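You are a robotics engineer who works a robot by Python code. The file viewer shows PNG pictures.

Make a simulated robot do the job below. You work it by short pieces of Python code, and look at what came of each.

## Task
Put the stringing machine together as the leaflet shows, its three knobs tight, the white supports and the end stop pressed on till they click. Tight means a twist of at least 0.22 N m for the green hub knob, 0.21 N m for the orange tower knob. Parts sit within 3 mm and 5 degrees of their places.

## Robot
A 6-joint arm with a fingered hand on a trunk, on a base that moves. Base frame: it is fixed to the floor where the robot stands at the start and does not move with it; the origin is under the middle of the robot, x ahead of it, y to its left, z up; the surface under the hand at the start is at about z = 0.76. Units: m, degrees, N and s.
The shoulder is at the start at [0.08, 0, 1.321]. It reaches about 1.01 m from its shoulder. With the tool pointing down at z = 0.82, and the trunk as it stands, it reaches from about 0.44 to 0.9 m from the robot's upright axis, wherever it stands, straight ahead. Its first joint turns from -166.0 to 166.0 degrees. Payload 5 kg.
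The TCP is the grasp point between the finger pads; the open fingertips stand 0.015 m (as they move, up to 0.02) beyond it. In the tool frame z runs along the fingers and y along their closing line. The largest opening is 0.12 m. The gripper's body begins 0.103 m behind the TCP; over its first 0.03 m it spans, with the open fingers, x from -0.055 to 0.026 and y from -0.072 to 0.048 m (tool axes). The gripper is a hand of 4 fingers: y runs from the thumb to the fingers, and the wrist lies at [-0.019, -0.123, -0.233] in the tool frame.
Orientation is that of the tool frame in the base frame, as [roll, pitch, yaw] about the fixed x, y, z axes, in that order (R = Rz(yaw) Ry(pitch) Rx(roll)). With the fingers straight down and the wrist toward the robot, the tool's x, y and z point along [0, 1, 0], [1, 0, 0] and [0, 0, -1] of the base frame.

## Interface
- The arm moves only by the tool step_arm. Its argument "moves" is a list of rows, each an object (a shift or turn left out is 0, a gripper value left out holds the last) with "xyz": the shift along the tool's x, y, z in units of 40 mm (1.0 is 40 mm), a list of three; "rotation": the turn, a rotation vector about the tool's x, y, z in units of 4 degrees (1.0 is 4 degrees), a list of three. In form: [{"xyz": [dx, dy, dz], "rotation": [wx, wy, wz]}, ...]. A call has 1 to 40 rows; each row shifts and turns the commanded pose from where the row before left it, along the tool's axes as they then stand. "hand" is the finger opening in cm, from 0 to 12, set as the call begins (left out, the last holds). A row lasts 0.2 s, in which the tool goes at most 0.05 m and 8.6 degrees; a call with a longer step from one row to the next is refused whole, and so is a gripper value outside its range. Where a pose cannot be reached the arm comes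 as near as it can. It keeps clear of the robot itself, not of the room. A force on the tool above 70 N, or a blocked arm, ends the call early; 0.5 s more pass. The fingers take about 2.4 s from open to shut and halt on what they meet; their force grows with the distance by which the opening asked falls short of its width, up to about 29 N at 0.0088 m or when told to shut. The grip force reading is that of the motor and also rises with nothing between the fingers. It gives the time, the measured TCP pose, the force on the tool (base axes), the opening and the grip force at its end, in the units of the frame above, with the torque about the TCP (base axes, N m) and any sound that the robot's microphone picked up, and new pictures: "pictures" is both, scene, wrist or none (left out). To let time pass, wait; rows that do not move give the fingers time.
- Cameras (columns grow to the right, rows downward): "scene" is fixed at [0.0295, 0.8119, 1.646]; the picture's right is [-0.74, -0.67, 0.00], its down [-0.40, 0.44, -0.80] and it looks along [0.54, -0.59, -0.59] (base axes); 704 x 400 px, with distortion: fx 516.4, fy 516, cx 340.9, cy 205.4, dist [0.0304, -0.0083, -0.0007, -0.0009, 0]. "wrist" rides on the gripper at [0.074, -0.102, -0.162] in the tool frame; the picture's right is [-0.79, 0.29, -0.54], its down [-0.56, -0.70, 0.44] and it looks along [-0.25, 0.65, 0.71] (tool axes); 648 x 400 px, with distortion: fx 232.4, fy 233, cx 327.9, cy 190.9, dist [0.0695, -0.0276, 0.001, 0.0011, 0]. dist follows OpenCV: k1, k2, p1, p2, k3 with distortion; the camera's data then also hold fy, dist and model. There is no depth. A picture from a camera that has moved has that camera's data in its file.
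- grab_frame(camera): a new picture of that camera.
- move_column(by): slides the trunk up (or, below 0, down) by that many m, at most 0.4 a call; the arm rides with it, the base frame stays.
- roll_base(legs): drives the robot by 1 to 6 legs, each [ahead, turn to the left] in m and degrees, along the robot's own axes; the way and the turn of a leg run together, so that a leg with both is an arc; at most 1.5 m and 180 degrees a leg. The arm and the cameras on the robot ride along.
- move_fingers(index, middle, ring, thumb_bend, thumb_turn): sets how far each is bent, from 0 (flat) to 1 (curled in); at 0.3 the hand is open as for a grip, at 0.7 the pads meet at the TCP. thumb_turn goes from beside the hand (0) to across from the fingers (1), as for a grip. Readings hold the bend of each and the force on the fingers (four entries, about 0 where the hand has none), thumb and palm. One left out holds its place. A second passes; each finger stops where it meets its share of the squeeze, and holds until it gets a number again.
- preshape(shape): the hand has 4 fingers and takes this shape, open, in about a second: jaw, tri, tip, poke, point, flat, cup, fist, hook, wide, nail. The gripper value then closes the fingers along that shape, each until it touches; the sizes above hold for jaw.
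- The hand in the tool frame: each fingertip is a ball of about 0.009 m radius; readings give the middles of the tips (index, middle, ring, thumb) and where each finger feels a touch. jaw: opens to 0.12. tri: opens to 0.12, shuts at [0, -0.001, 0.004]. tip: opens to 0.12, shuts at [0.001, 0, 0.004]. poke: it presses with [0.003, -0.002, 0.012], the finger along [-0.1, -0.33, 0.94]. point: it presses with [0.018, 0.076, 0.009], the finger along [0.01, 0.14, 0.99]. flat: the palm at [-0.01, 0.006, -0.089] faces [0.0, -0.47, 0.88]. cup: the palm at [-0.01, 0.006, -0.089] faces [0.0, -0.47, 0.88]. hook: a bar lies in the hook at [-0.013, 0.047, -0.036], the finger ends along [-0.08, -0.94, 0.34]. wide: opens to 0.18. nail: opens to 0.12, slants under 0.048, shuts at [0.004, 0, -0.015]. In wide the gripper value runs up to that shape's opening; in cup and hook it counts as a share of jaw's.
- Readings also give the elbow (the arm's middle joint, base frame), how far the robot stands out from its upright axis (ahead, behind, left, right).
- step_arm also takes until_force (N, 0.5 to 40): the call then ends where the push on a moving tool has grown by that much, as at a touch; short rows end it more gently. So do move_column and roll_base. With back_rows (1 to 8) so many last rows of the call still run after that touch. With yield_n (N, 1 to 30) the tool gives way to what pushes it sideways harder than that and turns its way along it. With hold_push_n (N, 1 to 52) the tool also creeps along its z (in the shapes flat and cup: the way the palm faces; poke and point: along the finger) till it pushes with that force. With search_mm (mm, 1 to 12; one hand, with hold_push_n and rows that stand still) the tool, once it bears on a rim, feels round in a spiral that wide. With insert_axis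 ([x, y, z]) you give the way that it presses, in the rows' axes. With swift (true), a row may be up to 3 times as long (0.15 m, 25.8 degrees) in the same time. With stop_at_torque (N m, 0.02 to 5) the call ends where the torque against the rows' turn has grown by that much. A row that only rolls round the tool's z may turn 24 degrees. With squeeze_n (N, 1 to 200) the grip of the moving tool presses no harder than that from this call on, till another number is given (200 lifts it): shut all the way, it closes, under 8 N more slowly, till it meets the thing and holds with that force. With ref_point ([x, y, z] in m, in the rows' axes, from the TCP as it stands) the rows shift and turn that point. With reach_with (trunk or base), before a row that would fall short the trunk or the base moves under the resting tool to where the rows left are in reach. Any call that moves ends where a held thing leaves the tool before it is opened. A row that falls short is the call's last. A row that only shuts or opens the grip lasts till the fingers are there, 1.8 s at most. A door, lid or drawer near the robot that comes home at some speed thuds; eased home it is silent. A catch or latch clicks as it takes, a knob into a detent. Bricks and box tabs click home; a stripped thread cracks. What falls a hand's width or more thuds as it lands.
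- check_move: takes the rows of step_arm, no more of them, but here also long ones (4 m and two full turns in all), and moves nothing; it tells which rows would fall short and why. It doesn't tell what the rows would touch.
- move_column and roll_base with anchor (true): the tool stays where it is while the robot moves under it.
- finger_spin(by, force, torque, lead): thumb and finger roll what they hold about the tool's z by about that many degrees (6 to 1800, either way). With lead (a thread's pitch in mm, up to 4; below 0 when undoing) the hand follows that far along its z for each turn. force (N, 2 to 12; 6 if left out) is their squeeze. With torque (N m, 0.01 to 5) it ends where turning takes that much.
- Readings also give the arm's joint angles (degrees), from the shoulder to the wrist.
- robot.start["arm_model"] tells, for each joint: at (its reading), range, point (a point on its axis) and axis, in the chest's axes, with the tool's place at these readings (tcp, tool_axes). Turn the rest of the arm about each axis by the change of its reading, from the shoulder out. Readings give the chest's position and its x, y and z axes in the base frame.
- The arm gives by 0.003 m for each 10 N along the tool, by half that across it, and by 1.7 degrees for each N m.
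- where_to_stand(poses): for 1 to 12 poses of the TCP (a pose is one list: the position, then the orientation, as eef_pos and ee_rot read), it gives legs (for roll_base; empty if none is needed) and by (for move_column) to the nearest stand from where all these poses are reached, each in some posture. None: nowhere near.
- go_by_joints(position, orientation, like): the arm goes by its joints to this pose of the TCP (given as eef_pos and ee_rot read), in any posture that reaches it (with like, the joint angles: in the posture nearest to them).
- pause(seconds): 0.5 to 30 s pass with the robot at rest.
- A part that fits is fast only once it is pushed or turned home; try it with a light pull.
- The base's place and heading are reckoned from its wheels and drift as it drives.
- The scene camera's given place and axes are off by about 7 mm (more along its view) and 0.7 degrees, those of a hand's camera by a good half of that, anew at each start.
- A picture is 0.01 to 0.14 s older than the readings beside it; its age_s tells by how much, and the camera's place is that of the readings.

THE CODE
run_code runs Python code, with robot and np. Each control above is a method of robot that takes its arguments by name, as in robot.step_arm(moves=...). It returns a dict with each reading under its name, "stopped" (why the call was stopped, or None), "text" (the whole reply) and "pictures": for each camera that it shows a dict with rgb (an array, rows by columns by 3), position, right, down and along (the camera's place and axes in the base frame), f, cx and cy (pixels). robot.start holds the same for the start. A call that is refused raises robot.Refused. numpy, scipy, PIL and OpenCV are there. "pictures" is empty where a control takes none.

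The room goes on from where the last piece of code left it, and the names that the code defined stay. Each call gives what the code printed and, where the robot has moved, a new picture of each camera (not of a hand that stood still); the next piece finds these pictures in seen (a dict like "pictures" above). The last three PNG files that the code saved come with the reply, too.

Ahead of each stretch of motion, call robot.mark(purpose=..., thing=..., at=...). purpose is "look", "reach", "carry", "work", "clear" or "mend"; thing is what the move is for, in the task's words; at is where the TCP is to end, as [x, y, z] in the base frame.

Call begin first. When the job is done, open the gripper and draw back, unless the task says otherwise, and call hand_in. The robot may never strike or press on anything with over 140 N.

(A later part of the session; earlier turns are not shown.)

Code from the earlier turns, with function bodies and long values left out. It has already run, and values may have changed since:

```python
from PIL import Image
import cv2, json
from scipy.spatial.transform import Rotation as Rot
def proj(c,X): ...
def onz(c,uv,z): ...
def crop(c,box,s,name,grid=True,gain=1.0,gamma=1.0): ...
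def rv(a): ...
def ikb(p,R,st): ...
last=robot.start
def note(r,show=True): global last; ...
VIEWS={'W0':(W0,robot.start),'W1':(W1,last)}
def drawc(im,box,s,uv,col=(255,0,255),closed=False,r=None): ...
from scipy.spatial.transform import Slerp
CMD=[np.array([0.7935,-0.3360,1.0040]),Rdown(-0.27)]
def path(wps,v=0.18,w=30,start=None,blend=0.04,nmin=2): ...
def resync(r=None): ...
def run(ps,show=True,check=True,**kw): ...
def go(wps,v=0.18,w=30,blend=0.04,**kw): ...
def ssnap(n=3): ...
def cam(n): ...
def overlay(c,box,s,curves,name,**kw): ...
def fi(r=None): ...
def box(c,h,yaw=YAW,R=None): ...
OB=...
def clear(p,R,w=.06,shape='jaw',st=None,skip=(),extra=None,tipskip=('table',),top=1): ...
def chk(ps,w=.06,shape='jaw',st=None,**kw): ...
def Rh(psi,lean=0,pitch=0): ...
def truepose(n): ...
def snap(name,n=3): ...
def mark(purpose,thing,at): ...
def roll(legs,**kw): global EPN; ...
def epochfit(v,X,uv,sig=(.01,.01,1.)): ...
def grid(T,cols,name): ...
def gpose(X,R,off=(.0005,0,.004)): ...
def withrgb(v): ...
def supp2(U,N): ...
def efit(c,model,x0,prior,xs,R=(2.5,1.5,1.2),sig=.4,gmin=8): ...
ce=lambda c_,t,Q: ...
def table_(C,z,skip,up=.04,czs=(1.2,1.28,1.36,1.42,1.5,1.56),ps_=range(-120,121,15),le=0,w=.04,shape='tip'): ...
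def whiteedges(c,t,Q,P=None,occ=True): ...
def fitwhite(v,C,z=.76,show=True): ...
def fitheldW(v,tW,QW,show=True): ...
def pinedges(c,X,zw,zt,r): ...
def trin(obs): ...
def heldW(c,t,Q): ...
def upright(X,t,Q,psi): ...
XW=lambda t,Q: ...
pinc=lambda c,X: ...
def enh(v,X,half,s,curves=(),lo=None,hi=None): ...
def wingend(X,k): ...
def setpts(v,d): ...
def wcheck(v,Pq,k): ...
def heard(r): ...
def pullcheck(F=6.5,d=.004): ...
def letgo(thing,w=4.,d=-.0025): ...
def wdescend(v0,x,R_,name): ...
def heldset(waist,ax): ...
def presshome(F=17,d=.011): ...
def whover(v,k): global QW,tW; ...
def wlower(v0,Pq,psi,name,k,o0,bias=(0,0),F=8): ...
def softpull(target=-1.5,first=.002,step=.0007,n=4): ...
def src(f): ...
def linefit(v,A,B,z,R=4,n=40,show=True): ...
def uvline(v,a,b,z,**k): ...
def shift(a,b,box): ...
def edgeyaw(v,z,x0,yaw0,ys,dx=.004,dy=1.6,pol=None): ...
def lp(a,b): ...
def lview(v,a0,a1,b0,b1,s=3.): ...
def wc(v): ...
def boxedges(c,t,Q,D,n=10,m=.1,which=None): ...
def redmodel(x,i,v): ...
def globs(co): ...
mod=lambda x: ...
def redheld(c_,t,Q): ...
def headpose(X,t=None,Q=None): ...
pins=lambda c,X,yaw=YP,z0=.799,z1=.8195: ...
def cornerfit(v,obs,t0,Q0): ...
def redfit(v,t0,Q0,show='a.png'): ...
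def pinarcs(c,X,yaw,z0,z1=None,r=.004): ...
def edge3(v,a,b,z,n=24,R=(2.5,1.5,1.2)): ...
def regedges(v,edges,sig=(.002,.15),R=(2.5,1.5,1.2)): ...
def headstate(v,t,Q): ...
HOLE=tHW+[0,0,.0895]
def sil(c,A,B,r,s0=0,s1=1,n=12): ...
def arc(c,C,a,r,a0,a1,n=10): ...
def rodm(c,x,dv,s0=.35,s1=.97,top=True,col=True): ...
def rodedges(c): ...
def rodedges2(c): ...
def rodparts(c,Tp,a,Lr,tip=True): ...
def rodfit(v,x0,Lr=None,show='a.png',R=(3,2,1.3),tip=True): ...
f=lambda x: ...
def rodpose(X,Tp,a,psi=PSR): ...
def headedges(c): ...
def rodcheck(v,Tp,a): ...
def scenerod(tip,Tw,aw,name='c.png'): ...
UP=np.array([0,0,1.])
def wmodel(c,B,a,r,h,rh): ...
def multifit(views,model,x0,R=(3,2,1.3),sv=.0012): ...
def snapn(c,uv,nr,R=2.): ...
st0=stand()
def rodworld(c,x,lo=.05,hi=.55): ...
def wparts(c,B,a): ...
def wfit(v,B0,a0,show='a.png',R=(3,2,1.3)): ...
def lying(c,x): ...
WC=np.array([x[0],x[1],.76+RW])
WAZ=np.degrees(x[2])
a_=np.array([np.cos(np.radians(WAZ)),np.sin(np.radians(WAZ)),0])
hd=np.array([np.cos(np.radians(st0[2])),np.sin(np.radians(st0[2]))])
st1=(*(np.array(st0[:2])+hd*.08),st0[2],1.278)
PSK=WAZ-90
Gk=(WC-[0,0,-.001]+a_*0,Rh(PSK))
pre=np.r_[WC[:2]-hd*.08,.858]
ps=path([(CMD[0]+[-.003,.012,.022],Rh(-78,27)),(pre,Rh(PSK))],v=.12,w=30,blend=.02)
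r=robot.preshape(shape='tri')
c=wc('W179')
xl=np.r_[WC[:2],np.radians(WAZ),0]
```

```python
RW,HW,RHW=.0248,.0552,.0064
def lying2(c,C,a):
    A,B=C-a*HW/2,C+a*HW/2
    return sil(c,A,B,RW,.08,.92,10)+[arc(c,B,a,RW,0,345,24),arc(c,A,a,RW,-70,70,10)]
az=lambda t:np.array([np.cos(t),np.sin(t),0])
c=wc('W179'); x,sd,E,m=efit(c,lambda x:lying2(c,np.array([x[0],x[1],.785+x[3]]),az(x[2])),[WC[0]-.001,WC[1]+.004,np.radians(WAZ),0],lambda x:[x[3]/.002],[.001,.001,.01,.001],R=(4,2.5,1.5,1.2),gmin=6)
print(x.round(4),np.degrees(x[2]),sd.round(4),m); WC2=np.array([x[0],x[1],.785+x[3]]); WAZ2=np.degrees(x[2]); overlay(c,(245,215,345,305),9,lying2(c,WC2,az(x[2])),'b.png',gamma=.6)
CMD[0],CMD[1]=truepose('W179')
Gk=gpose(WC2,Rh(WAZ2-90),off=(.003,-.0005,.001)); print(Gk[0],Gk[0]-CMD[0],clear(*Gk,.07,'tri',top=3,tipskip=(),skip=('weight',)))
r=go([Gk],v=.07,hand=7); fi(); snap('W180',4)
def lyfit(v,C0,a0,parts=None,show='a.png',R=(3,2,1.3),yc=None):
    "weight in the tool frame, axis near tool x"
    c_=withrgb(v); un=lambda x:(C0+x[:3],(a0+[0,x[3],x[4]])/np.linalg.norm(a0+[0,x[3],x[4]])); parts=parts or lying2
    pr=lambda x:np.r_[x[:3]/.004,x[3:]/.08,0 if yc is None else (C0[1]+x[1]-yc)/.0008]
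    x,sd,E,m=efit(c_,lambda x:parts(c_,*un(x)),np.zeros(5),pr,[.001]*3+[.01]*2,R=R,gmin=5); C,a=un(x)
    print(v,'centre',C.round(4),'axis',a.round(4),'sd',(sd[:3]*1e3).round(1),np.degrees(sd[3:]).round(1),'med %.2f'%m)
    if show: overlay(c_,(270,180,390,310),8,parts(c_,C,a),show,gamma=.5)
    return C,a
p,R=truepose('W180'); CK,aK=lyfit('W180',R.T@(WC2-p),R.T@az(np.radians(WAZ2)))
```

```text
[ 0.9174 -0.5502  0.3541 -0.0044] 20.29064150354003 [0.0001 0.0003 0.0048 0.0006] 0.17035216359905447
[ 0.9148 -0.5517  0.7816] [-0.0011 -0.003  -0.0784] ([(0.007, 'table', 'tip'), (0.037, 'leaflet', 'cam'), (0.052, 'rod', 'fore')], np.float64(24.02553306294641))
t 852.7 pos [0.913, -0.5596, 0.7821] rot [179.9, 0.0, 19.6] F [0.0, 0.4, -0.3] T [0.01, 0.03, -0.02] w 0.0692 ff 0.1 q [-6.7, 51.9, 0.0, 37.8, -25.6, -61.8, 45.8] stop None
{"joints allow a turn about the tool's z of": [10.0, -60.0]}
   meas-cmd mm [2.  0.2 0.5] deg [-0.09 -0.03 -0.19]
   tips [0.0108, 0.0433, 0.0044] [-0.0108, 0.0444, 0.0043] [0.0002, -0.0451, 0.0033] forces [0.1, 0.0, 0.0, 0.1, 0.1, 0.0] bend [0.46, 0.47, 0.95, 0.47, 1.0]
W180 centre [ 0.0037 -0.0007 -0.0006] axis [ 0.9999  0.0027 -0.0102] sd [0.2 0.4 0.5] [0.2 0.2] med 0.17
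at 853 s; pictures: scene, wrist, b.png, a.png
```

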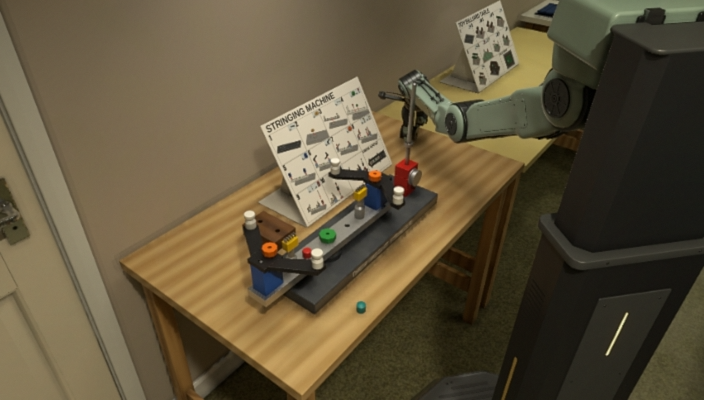

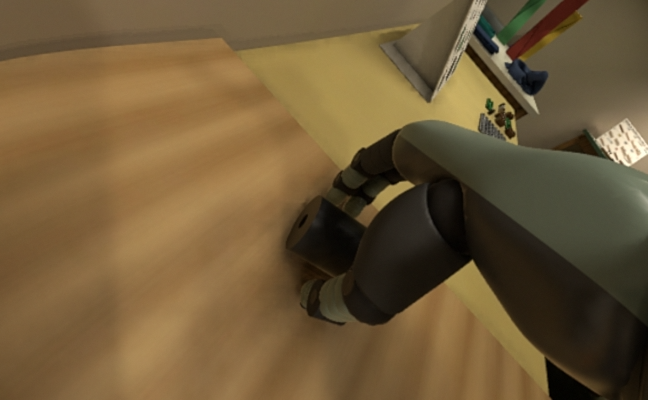

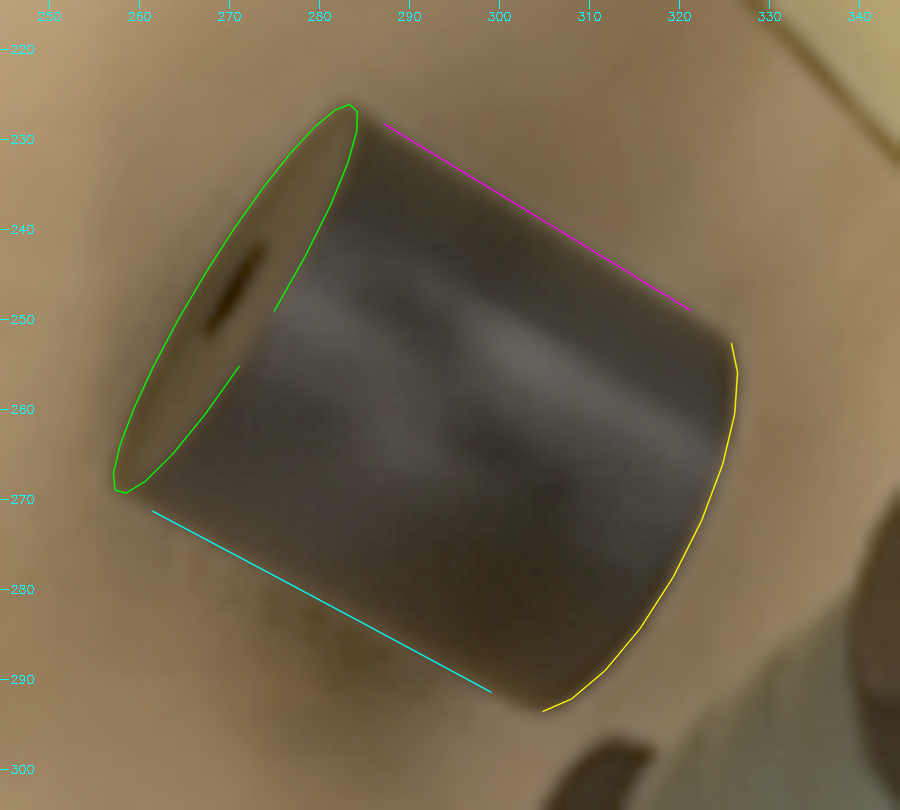

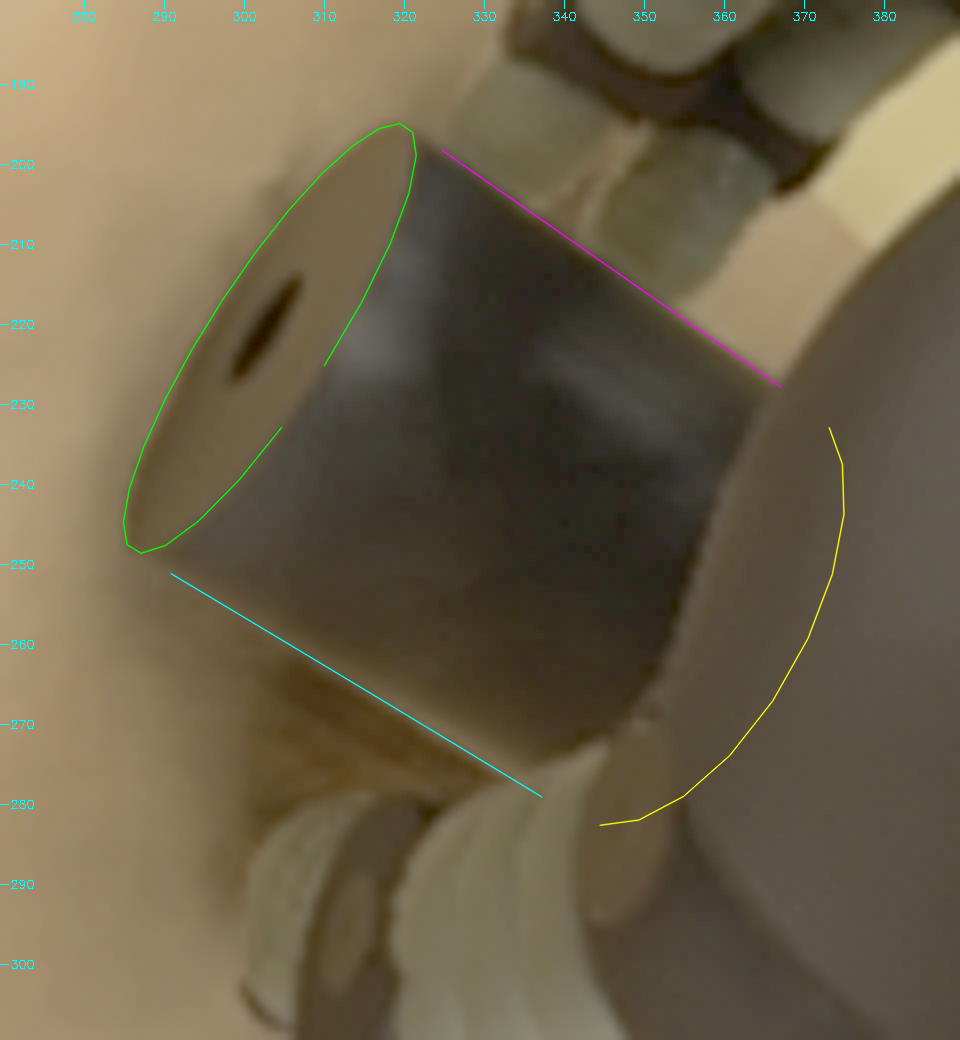

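```python
p1=CMD[0]+[0,0,.002]
r=run([(p1,CMD[1].copy())]*7,hand=0,squeeze_n=200); fi(); snap('W181',4)
def lyparts(c,C,a):
    A,B=C-a*HW/2,C+a*HW/2; s_=sil(c,A,B,RW,.22,.95,12); u0,u1=proj(c,s_[0]).mean(0),proj(c,s_[1]).mean(0); far,near=(s_[0],s_[1]) if u0[1]<u1[1] else (s_[1],s_[0])
    return [far,near[7:],arc(c,B,a,RW,0,345,24),arc(c,B,a,RHW,0,330,12)]
CK,aK=lyfit('W181',CK+[0,0,.001],aK,lyparts)
```

```text
t 855.0 pos [0.9133, -0.5597, 0.7843] rot [179.9, -0.1, 19.7] F [-0.8, -0.1, -1.4] T [0.01, -0.02, 0.0] w 0.0399 ff 28.5 q [-6.7, 51.7, 0.0, 38.3, -25.5, -62.0, 45.6] stop None
{'mean force': [-0.05, 0.15, 0.07], 'touch': [[0.0107, 0.0232, 0.003], [-0.0117, 0.0223, 0.0017], None, [-0.0001, -0.0257, 0.0001]], "joints allow a turn about the tool's z of": [10.0, -60.0]}
   meas-cmd mm [2.3 0.1 0.7] deg [-0.06 -0.13 -0.09]
   tips [0.0105, 0.0292, 0.0051] [-0.0122, 0.0288, 0.0049] [-0.0011, -0.0322, 0.0031] forces [13.4, 13.4, 0.1, 0.1, 26.3, 0.1] bend [0.57, 0.57, 1.0, 0.55, 1.0]
W181 centre [0.0031 0.0002 0.0013] axis [ 1.     -0.005  -0.0051] sd [0.2 0.4 0.6] [0.3 0.2] med 0.13
at 855 s; pictures: scene, wrist, a.png
```

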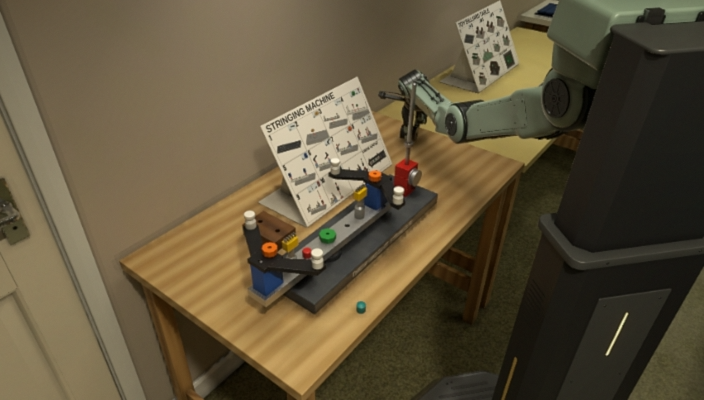

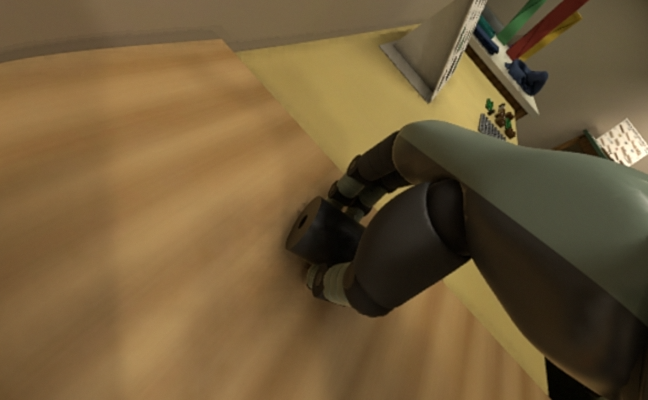

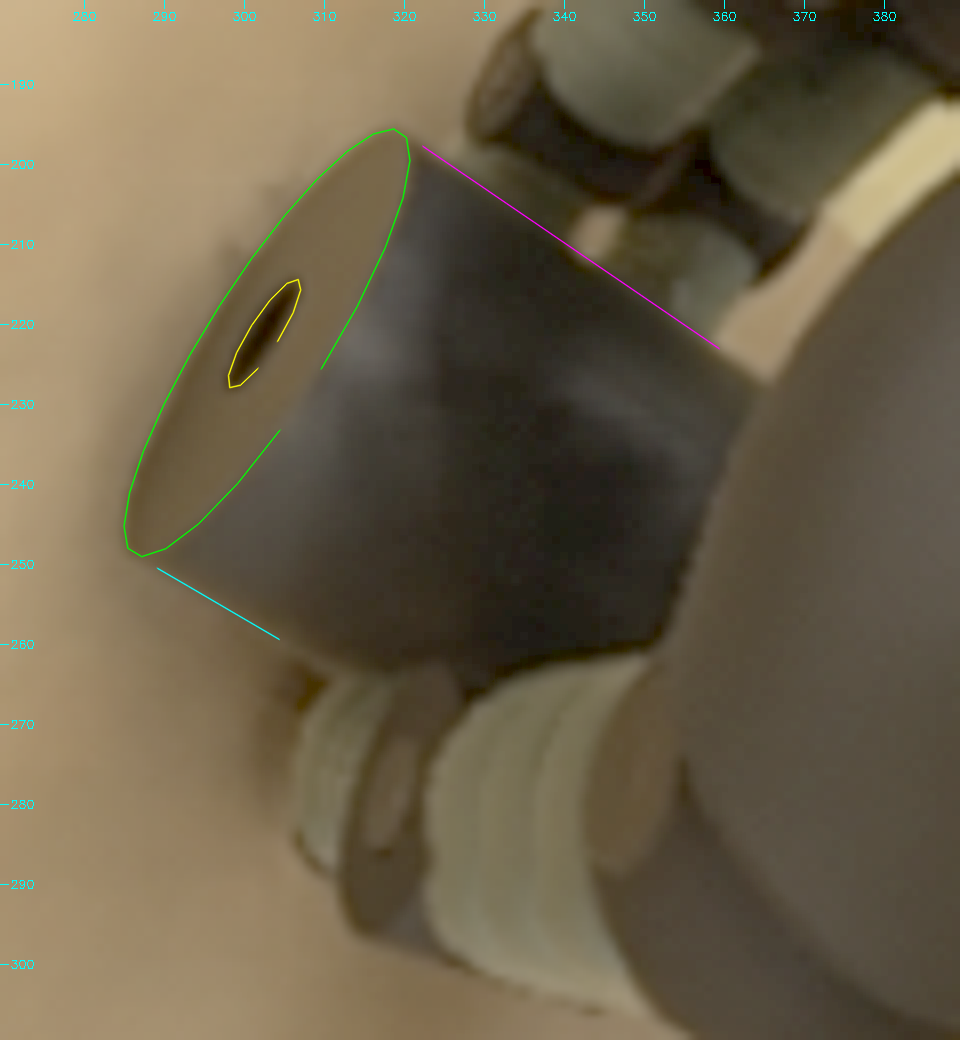

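```python
r=robot.move_fingers(ring=.61); note(r); print(r['fingertips'],r['finger forces'],r['bend'],r.get('touch'),r.get('shape')); snap('W182',4)
CK,aK=lyfit('W182',CK,aK,lyparts)
```

```text
t 856.1 pos [0.9134, -0.5598, 0.7844] rot [179.9, -0.1, 19.7] F [-0.1, 0.9, -1.8] T [0.01, -0.05, 0.02] w 0.0463 ff 26.1 q [-6.7, 51.7, 0.0, 38.3, -25.5, -62.0, 45.6] stop None
[[0.0105, 0.0292, 0.0051], [-0.0122, 0.0288, 0.0049], [-0.0344, -0.0052, -0.0529], [-0.0011, -0.0322, 0.0031]] [13.1, 13.0, 0.0, 0.0, 26.4, 0.1] [0.57, 0.57, 0.89, 0.55, 1.0] [[0.0103, 0.0235, 0.0028], [-0.0127, 0.0224, 0.0023], None, [-0.0003, -0.025, -0.0008]] fingers
W182 centre [0.003  0.0002 0.0015] axis [ 1.     -0.0063 -0.0063] sd [0.2 0.4 0.6] [0.3 0.2] med 0.13
at 856 s; pictures: scene, wrist, a.png
```

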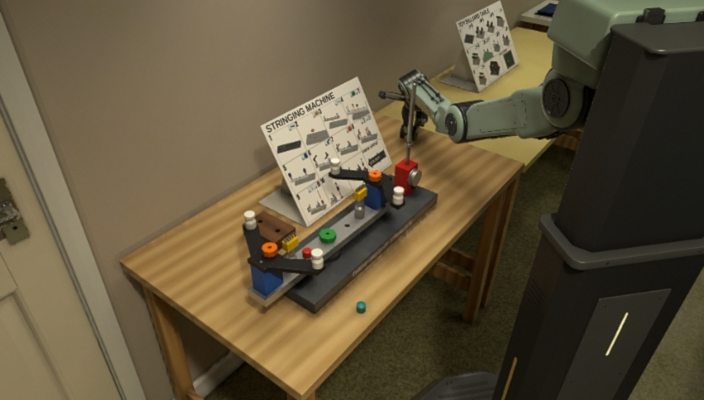

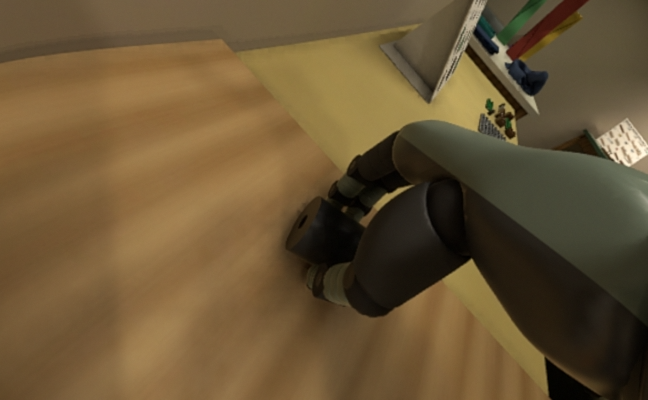

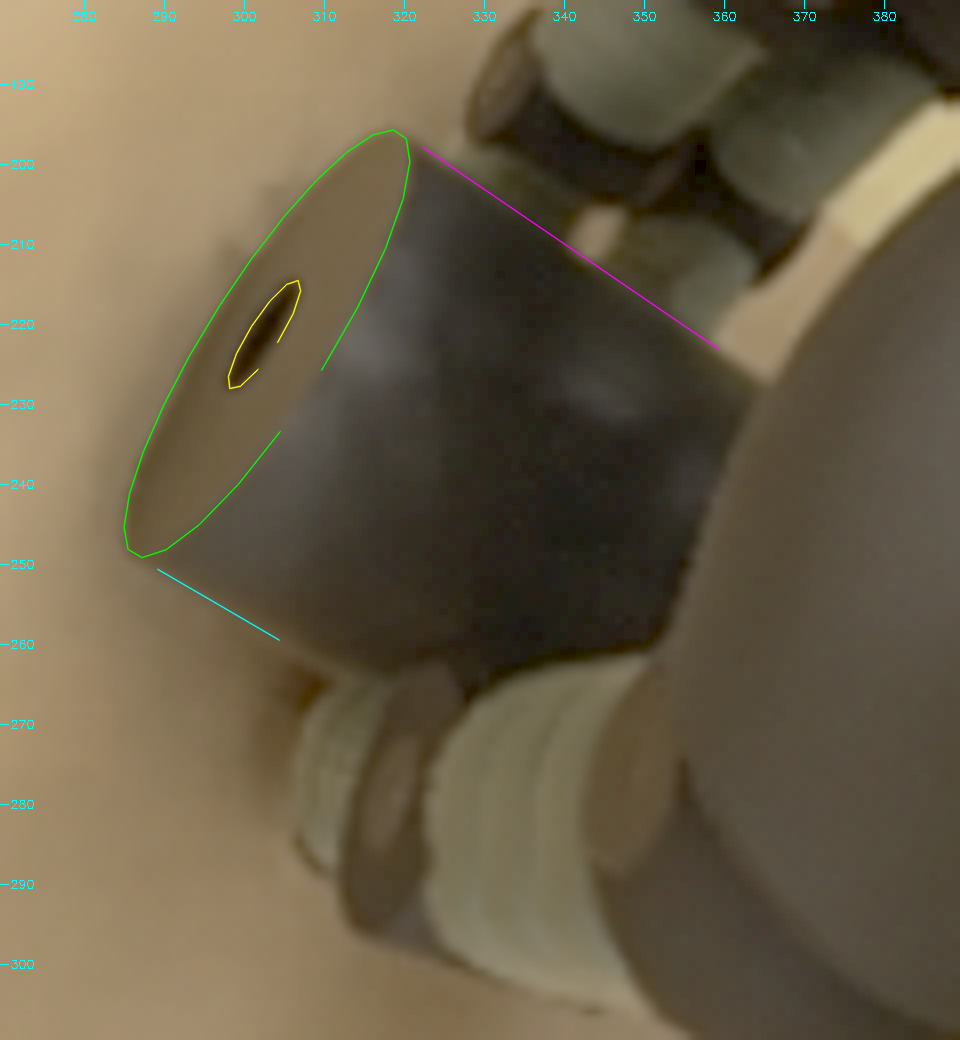

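```python
r=go([(CMD[0]+[0,0,.015],CMD[1])],v=.02); print(r['fingertips'],r['finger forces'],r['bend'],r.get('touch'),r.get('shape')); snap('W183',4)
CK2,aK2=lyfit('W183',CK,aK,lyparts)
```

```text
t 857.9 pos [0.9128, -0.56, 0.8007] rot [180.0, 0.1, 19.5] F [-0.4, -0.3, -6.6] T [-0.04, 0.06, -0.01] w 0.0464 ff 26.3 q [-6.7, 51.4, 0.0, 41.8, -24.9, -65.0, 44.1] stop None
{'touch': [[0.0114, 0.0241, 0.0035], [-0.0116, 0.0234, 0.002], None, [-0.0002, -0.0246, 0.0]], "joints allow a turn about the tool's z of": [10.0, -70.0]}
   meas-cmd mm [ 1.8 -0.2  2.1] deg [-0.03  0.09 -0.29]
[[0.0105, 0.0292, 0.0051], [-0.0122, 0.0288, 0.0049], [-0.035, -0.0043, -0.0507], [0.0006, -0.0313, 0.0023]] [13.7, 13.2, 0.0, 0.0, 26.1, 0.0] [0.56, 0.57, 0.87, 0.55, 1.0] [[0.0114, 0.0241, 0.0035], [-0.0116, 0.0234, 0.002], None, [-0.0002, -0.0246, 0.0]] fingers
W183 centre [0.0034 0.0003 0.0013] axis [ 0.9998 -0.0024  0.0205] sd [0.2 0.5 0.7] [0.3 0.3] med 0.21
at 858 s; pictures: scene, wrist, a.png
```

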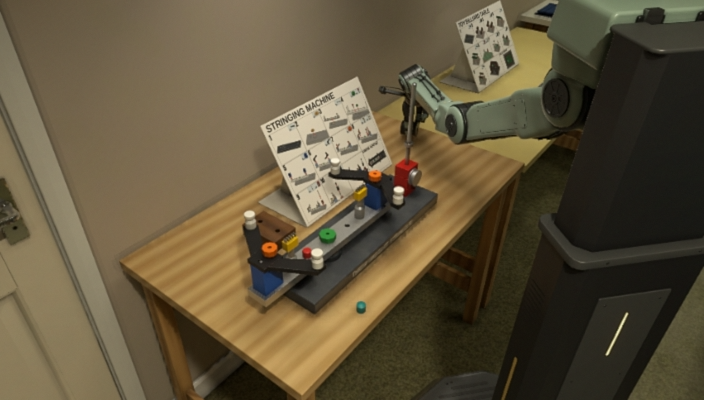

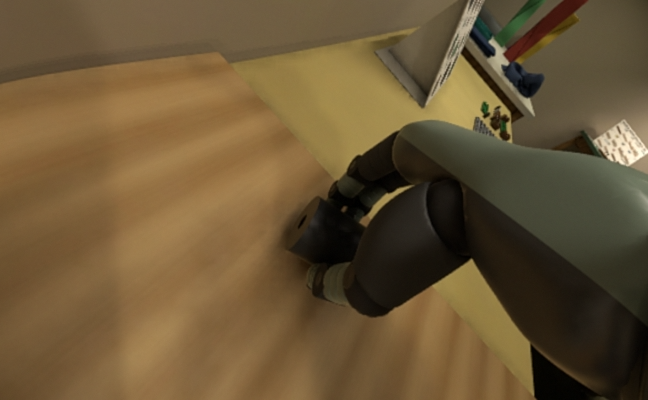

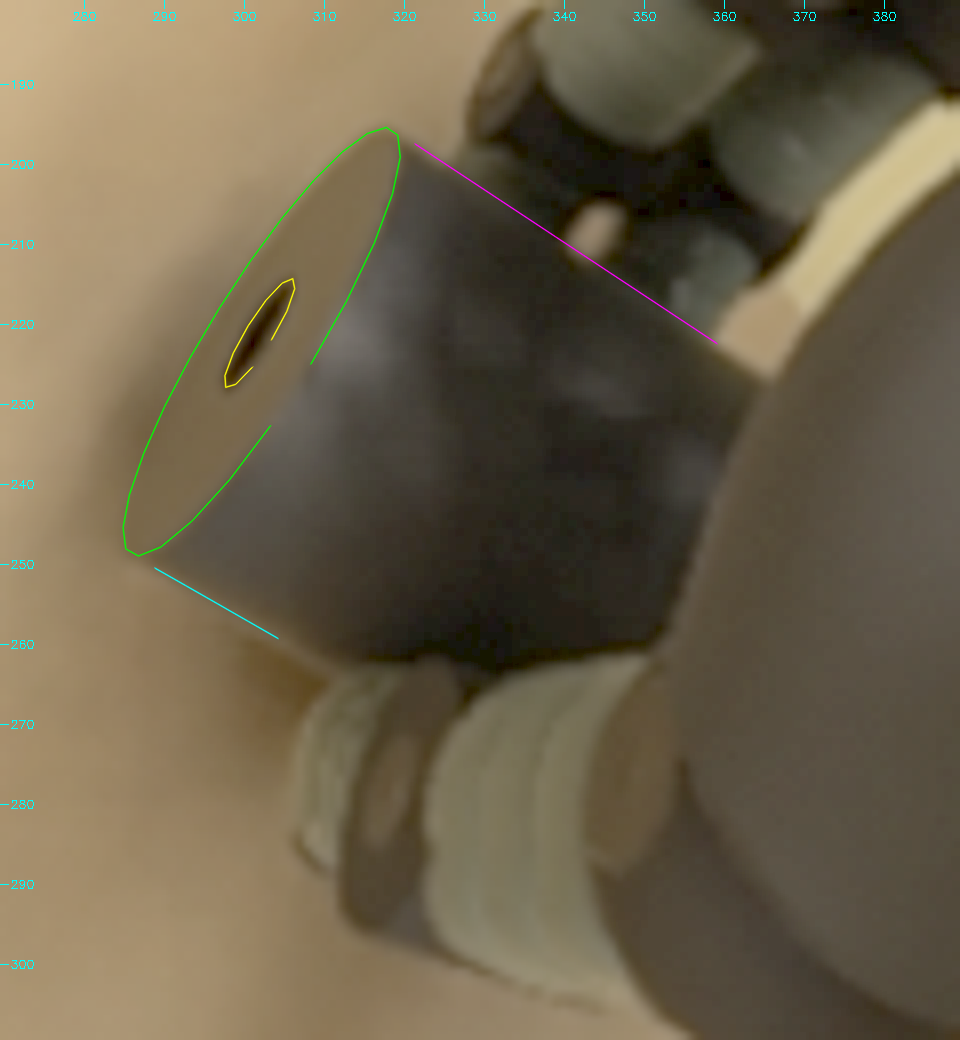

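```python
r=robot.move_fingers(ring=.61); note(r); print(r['fingertips'],r['finger forces'],r['bend'],r.get('touch'),r.get('shape')); print(r['text'][-400:])
```

```text
t 858.9 pos [0.9129, -0.5599, 0.8007] rot [180.0, 0.1, 19.5] F [0.1, 0.2, -8.0] T [0.01, 0.01, 0.01] w 0.0464 ff 26.7 q [-6.7, 51.4, 0.0, 41.8, -24.9, -65.0, 44.1] stop None
[[0.0105, 0.0292, 0.0051], [-0.0122, 0.0288, 0.0049], [-0.0361, 0.003, -0.0328], [0.0006, -0.0313, 0.0023]] [13.7, 13.2, 0.0, 0.1, 26.1, 0.0] [0.56, 0.57, 0.79, 0.55, 1.0] [[0.0112, 0.0237, 0.0022], [-0.0119, 0.0229, 0.0015], None, [0.0, -0.0253, 0.0004]] fingers
0.0229, 0.0015], -, [0.0, -0.0253, 0.0004]]
joint angles: [-6.7, 51.4, 0.0, 41.8, -24.9, -65.0, 44.1]
elbow: [0.5623, -0.2752, 1.0523]
trunk travel left (down, up): [-0.556, 0.284]
robot x, y, heading: [0.2025, -0.0508, -38.1]
stands out: [0.937, 0.296, 0.338, 0.338]
chest position: [0.206, -0.0481, 1.2772]
chest axes: [[0.7881, -0.6156, -0.0011], [0.6156, 0.7881, -0.0001], [0.0009, -0.0006, 1.0]]
at 859 s; pictures: scene, wrist
```

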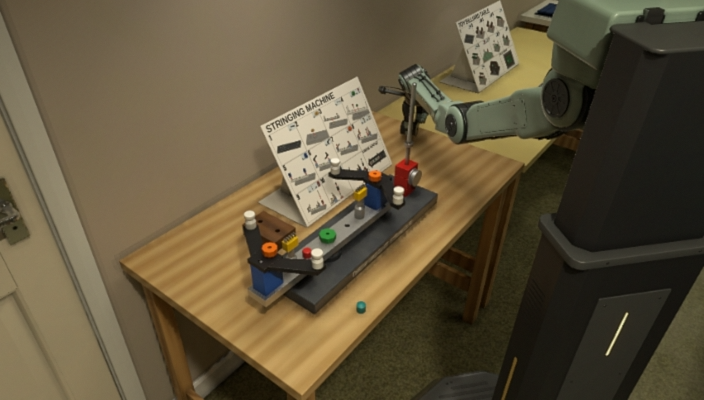

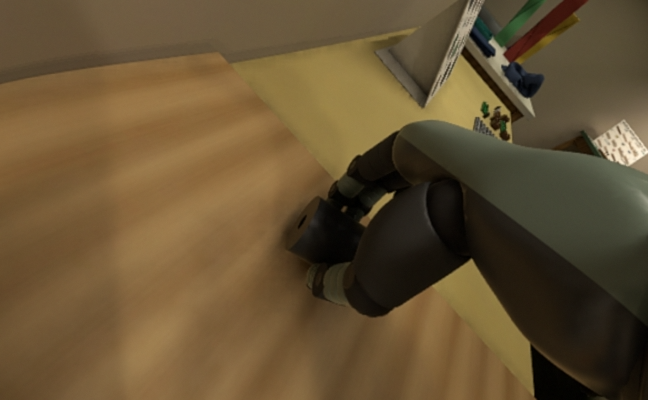

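```python
for i in range(3):
    r=robot.move_fingers(ring=.61); note(r,False); print(r['t'],r['fingertips'][2],r['finger forces'],r['bend'],r.get('touch'),r['wrist_force'])
    if r['bend'][2]<.645 or r['finger forces'][2]>2 or r['stopped']: break
snap('W184',4); CK2,aK2=lyfit('W184',CK2,aK2,lyparts)
```

```text
859.8 [-0.0343, 0.006, -0.0224] [14.0, 13.7, 0.1, 0.0, 26.8, 0.1] [0.56, 0.57, 0.76, 0.55, 1.0] [[0.0106, 0.0245, 0.0036], [-0.0121, 0.0236, 0.0017], None, [-0.0005, -0.0254, -0.0003]] [0.5, -0.5, -7.3]
860.7 [-0.0348, 0.0124, -0.0111] [13.9, 13.6, 0.1, 0.0, 26.6, 0.1] [0.56, 0.57, 0.72, 0.55, 1.0] [[0.0109, 0.024, 0.0027], [-0.0124, 0.0244, 0.0012], None, [-0.0004, -0.0253, -0.0004]] [0.0, 1.1, -6.4]
861.6 [-0.0353, 0.0197, -0.0031] [14.0, 13.6, 0.0, 0.1, 26.7, 0.0] [0.56, 0.57, 0.65, 0.55, 1.0] [[0.0117, 0.024, 0.0033], [-0.012, 0.0246, 0.0024], None, [0.0001, -0.0256, -0.0006]] [0.2, 0.6, -8.5]
W184 centre [0.0033 0.0007 0.0021] axis [0.9998 0.0007 0.022 ] sd [0.2 0.5 0.8] [0.3 0.3] med 0.18
at 862 s; pictures: scene, wrist, a.png
```

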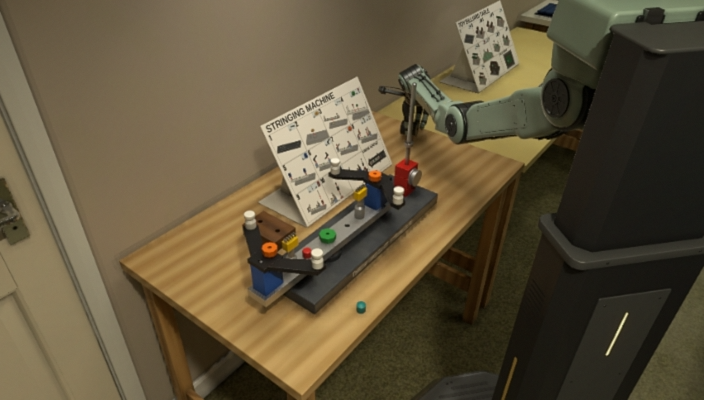

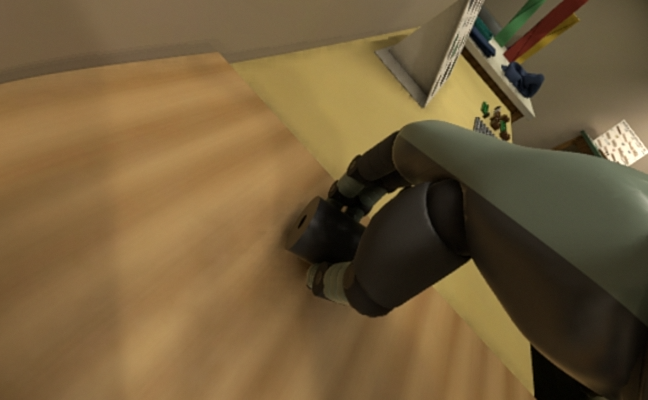

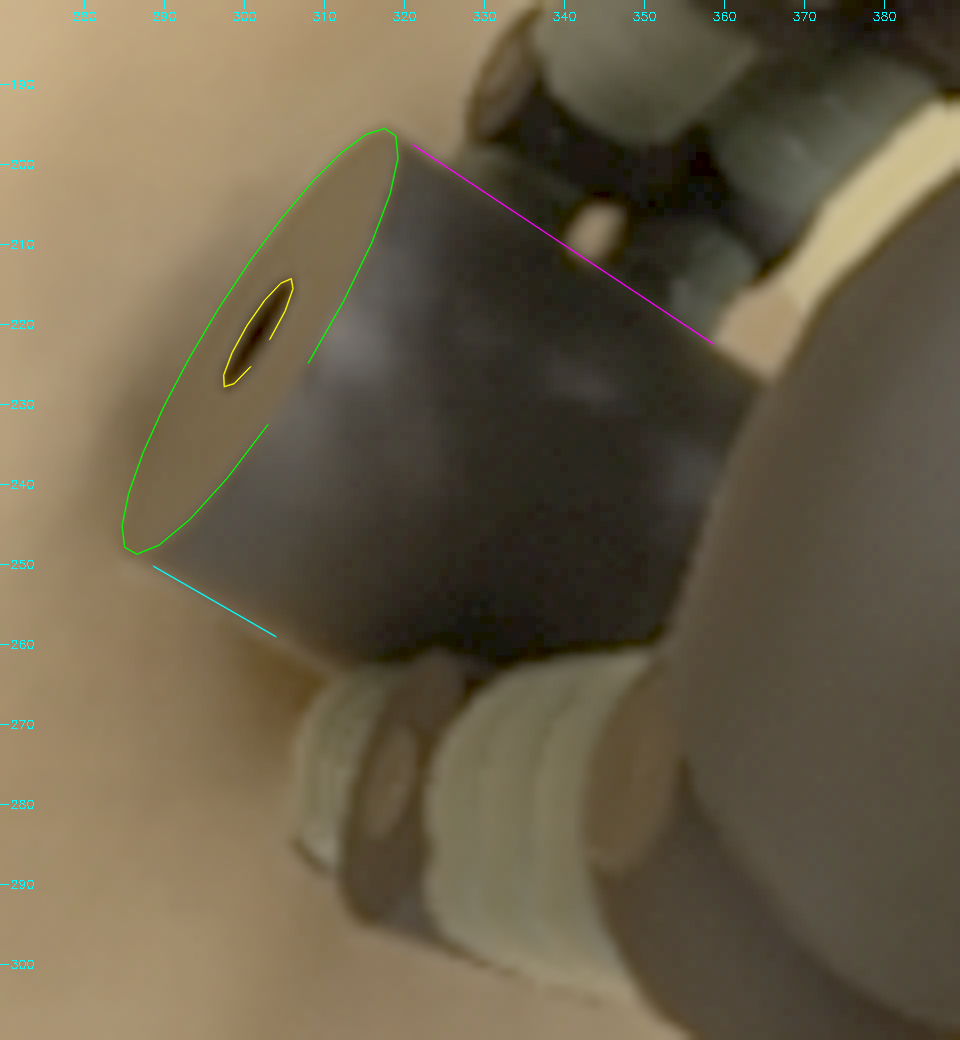

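```python
CK,aK=CK2,aK2; OB.pop('weight'); OB['table2']=box([.85,-1.2,.71],[.33,.55,.05])
exK=np.array([[*(CK+aK*s_),.027] for s_ in (-.008,.008)])
def kpose(X,psi,C=None,a=None):
    "hand pose with the weight upright and its bottom centre at X"
    C=CK if C is None else C; a=aK if a is None else a
    R0=Rh(psi,90); w=R0@a; ax=np.cross(w,UP); R=rv(ax/max(np.linalg.norm(ax),1e-9)*np.arcsin(min(1,np.linalg.norm(ax))))@R0
    return np.array(X,float)-R@(C-a*HW/2),R
resync()
for P,ps_ in (([.80,-.50,.85],-30),([.80,-.48,.85],-40),([.78,-.47,.85],-45),([.76,-.44,.85],-40),([.82,-.5,.85],-50)):
    g1=kpose(P,ps_); print(P,ps_,clear(*g1,.05,'jaw',top=3,tipskip=(),extra=exK)); chk(path([g1],v=.08,w=25),.05,'jaw',extra=exK,tipskip=())
print(clear(*kpose([.670,-.320,1.105],-22),.05,'jaw',top=3,tipskip=(),extra=exK))
```

```text
[0.8, -0.5, 0.85] -30 ([(0.032, 'table', 'wrist'), (0.035, 'table2', 'wrist'), (0.14, 'leaflet', 'held')], -99)
rows 23 min joint margin -99 at 21 [(0.012, 'table', 'held', 0), (0.035, 'table2', 'wrist', 22), (0.041, 'leaflet', 'cam', 0), (0.12, 'rod', 'fore', 5)]
[0.8, -0.48, 0.85] -40 ([(0.032, 'table', 'wrist'), (0.068, 'table2', 'wrist'), (0.124, 'leaflet', 'held')], np.float64(37.409695794656216))
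rows 22 min joint margin 30 at 0 [(0.012, 'table', 'held', 0), (0.041, 'leaflet', 'cam', 0), (0.053, 'table2', 'tip', 0), (0.117, 'collar', 'fore', 5)]
[0.78, -0.47, 0.85] -45 ([(0.032, 'table', 'wrist'), (0.093, 'table2', 'wrist'), (0.129, 'leaflet', 'held')], 46.475495883777626)
rows 22 min joint margin 30 at 0 [(0.012, 'table', 'held', 0), (0.041, 'leaflet', 'cam', 0), (0.053, 'table2', 'tip', 0), (0.101, 'rod', 'fore', 4)]
[0.76, -0.44, 0.85] -40 ([(0.033, 'table', 'wrist'), (0.1, 'table2', 'wrist'), (0.123, 'leaflet', 'tip')], 40.8024809617246)
rows 22 min joint margin 30 at 0 [(0.012, 'table', 'held', 0), (0.041, 'leaflet', 'cam', 0), (0.053, 'table2', 'tip', 0), (0.102, 'rod', 'fore', 4)]
[0.82, -0.5, 0.85] -50 ([(0.032, 'table', 'wrist'), (0.084, 'table2', 'knuckle'), (0.131, 'leaflet', 'held')], np.float64(43.24463151479719))
rows 22 min joint margin 30 at 0 [(0.012, 'table', 'held', 0), (0.041, 'leaflet', 'cam', 0), (0.052, 'table2', 'tip', 0), (0.112, 'collar', 'fore', 5)]
([(0.066, 'rod', 'held'), (0.151, 'collar', 'tip'), (0.151, 'table', 'upper')], 22.468000701281255)
at 862 s; pictures: none, as the robot has not moved
```

```python
g1=kpose([.78,-.47,.853],-45)
Rm=Slerp([0,1],Rot.from_matrix(np.array([CMD[1],g1[1]])))(.2).as_matrix()
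ps=path([(CMD[0]+(g1[0]-CMD[0])*[.2,.2,.35],Rm),g1],v=.08,w=25,blend=.02); chk(ps[3:],.05,'jaw',extra=exK,tipskip=())
mark('carry','black weight',kpose([*HOLE[:2],.959],-22)[0])
r=run(ps); print(r['fingertips'],r['finger forces'],r['bend'],r.get('touch')); snap('W185',4)
CK2,aK2=lyfit('W185',CK,aK,lyparts)
```

```text
rows 19 min joint margin 45 at 1 [(0.029, 'table', 'held', 0), (0.068, 'table2', 'tip', 0), (0.085, 'leaflet', 'cam', 0), (0.101, 'rod', 'fore', 1)]
t 865.4 pos [0.8123, -0.5035, 0.8629] rot [-170.0, -65.8, 29.0] F [0.0, 0.5, -1.2] T [-0.02, 0.03, -0.04] w 0.0007 ff 0.2 q [18.7, 24.0, 0.0, 77.0, 59.6, -64.2, 13.0] stop stopped in row 17: the held thing left the tool; the commanded pose is now the measured one
{"joints allow a turn about the tool's z of": [120.0, -60.0], 'stopped in row 17': 'the held thing left the tool; the commanded pose is now the measured one'}
[[0.0089, 0.0126, 0.0007], [-0.0117, 0.0117, -0.0022], [-0.035, 0.0244, -0.0003], [0.0031, 0.0013, -0.0061]] [0.1, 0.1, 0.0, 0.1, 0.0, 0.1] [0.7, 0.71, 0.61, 0.65, 1.0] None
W185 centre [0.002  0.0092 0.0146] axis [ 0.9977 -0.0662 -0.0132] sd [0.7 1.9 2.5] [0.5 0.6] med 0.65
at 865 s; pictures: scene, wrist, a.png
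```

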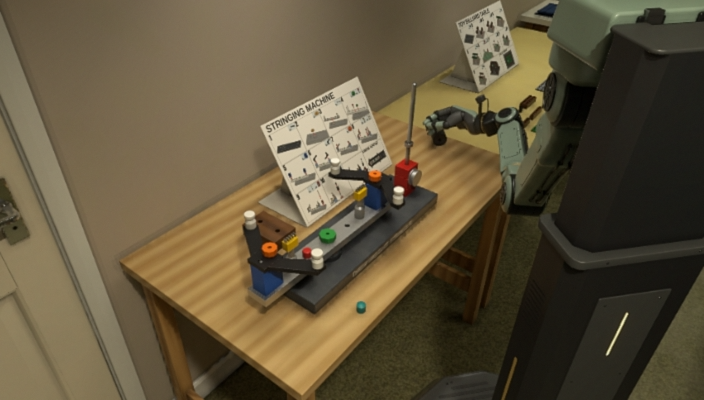

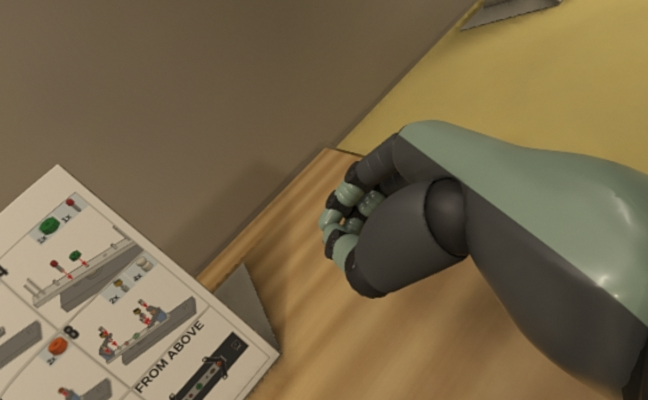

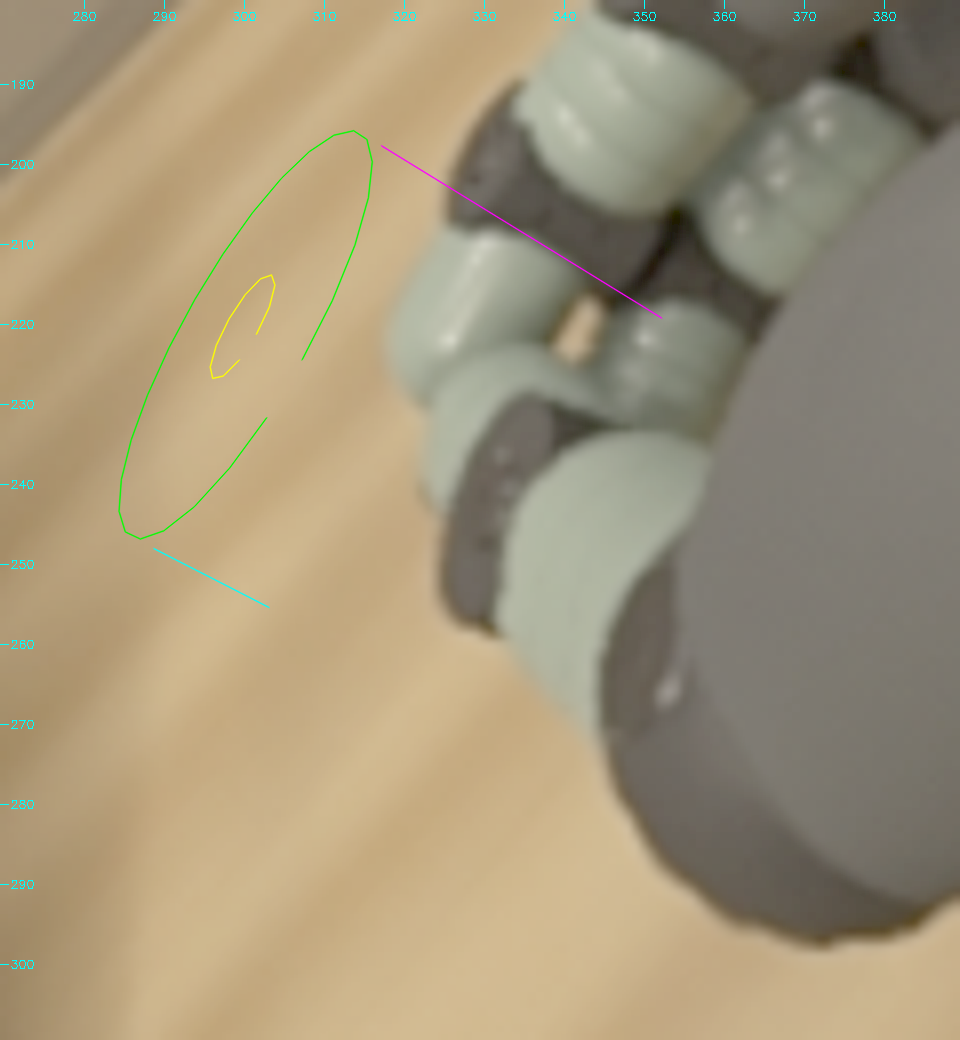

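```python
Sa=ssnap(3); Sb=ssnap(3); snap('W186',3)
Image.fromarray(np.hstack([crop(Sa,(400,95,490,175),9,None,gamma=.7),crop(Sb,(400,95,490,175),9,None,gamma=.7)])).save('a.png')
print(last['text'][:900])
```

```text
t: 865.4
eef_pos: [0.8123, -0.5035, 0.8629]
ee_rot: [-170.0, -65.8, 29.0]
wrist_force: [0.0, 0.5, -1.2]
wrist_torque: [-0.02, 0.03, -0.04]
width: 0.0007
finger_force: 0.2
shape: fingers
bend: [0.7, 0.71, 0.61, 0.65, 1.0]
finger forces: [0.1, 0.1, 0.0, 0.1, 0.0, 0.1]
fingertips: [[0.0089, 0.0126, 0.0007], [-0.0117, 0.0117, -0.0022], [-0.035, 0.0244, -0.0003], [0.0031, 0.0013, -0.0061]]
joint angles: [18.7, 24.0, 0.0, 77.0, 59.6, -64.2, 13.0]
elbow: [0.3797, -0.2615, 0.9215]
joints allow a turn about the tool's z of: [120.0, -60.0]
trunk travel left (down, up): [-0.556, 0.284]
robot x, y, heading: [0.2025, -0.0508, -38.1]
stands out: [0.817, 0.296, 0.338, 0.338]
chest position: [0.2051, -0.0465, 1.2763]
chest axes: [[0.788, -0.6156, 0.0], [0.6156, 0.788, -0.0001], [0.0, 0.0001, 1.0]]
stopped in row 17: the held thing left the tool; the commanded pose is now the measured one
at 866 s; pictures: a.png
```

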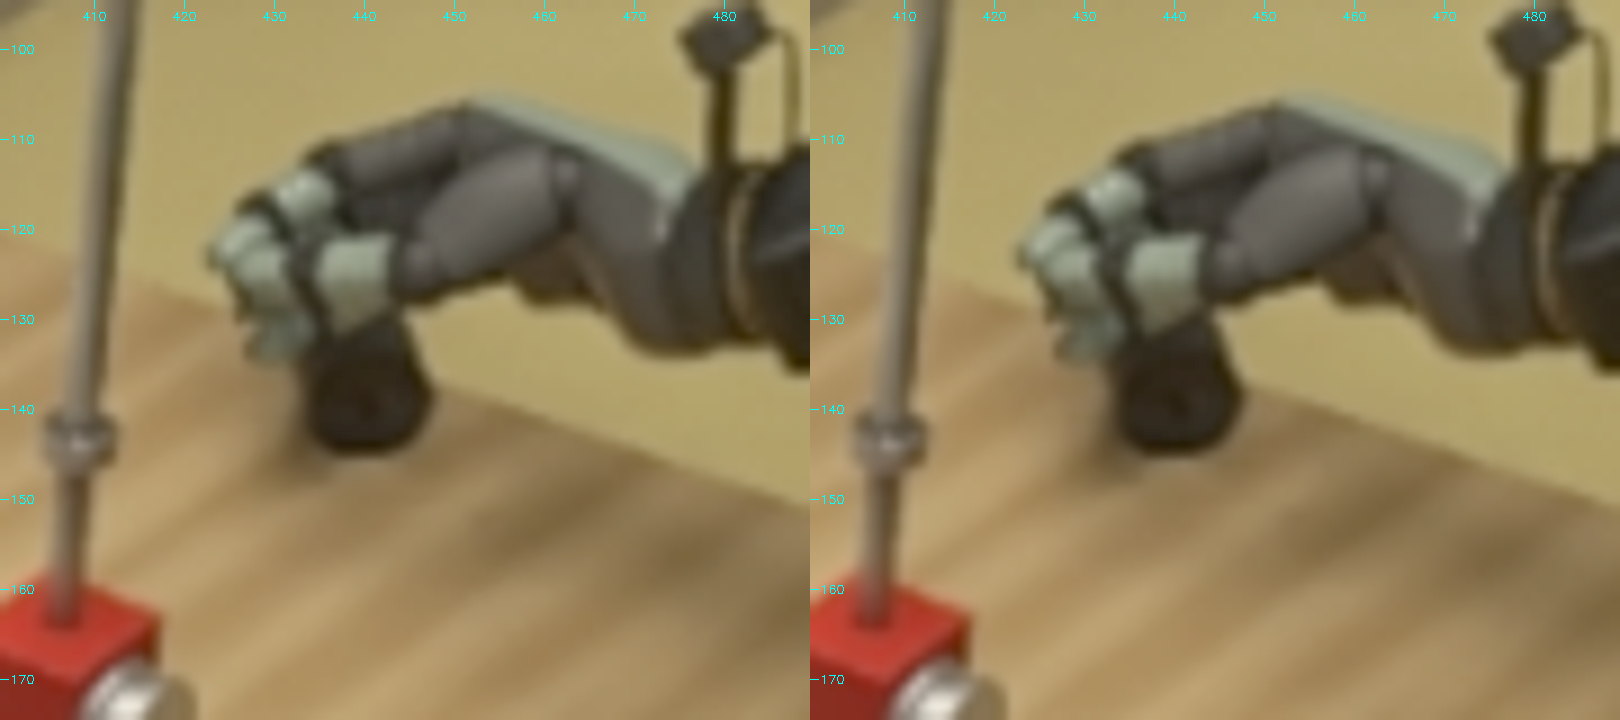

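```python
S186=ssnap(10); cS=dict(cam(S186),rgb=S186['rgb'])
E1=onz(cS,np.array([440.3,139.3]),.785); print('near face centre',E1)
T_=[]
for azd in (-45,-60,-75):
    a=az(np.radians(azd)); C=E1+a*HW/2; T_.append(overlay(cS,(425,120,455,150),20,sil(cS,E1,E1+a*HW,RW)+[arc(cS,E1,a,RW,0,360,24)],None,gamma=.55))
grid(T_,3,'a.png')
def planev(v,x0,s=5000):
    c_=withrgb(v); Y,Z=np.meshgrid(np.arange(-.08,.09,1/s),np.arange(-.12,.03,1/s)); m=proj(c_,np.c_[np.full(Y.size,x0),Y.ravel(),Z.ravel()]).astype(np.float32)
    im=cv2.remap(c_['rgb'],m[:,0].reshape(Y.shape),m[:,1].reshape(Y.shape),cv2.INTER_CUBIC); return ((im/255.)**.6*255).astype(np.uint8)
T_=[]
for v in ('W186','W181','W156'):
    c_=withrgb(v); im=crop(c_,(280,100,500,360),3,None,gamma=.6)
    for k,tp in enumerate(VIEWS[v][1]['fingertips']):
        u_=(proj(c_,np.array(tp))[0]-[280,100]+.5)*3; cv2.circle(im,tuple(int(t) for t in u_),4,(255,0,255),-1)
    u_=(proj(c_,np.array([-.01,.006,-.089]))[0]-[280,100]+.5)*3; cv2.circle(im,tuple(int(t) for t in u_),4,(0,255,255),-1)
    for X_ in (arc(c_,np.array([.031,-.008,-.068]),np.array([1.,0,0]),RW,0,360,30),): drawc(im,np.array([280,100,500,360]),3,proj(c_,X_),(0,255,0))
    T_.append(im)
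grid(T_,3,'b.png')
```

```text
near face centre [ 0.8096 -0.5796  0.785 ]
at 866 s; pictures: a.png, b.png
```

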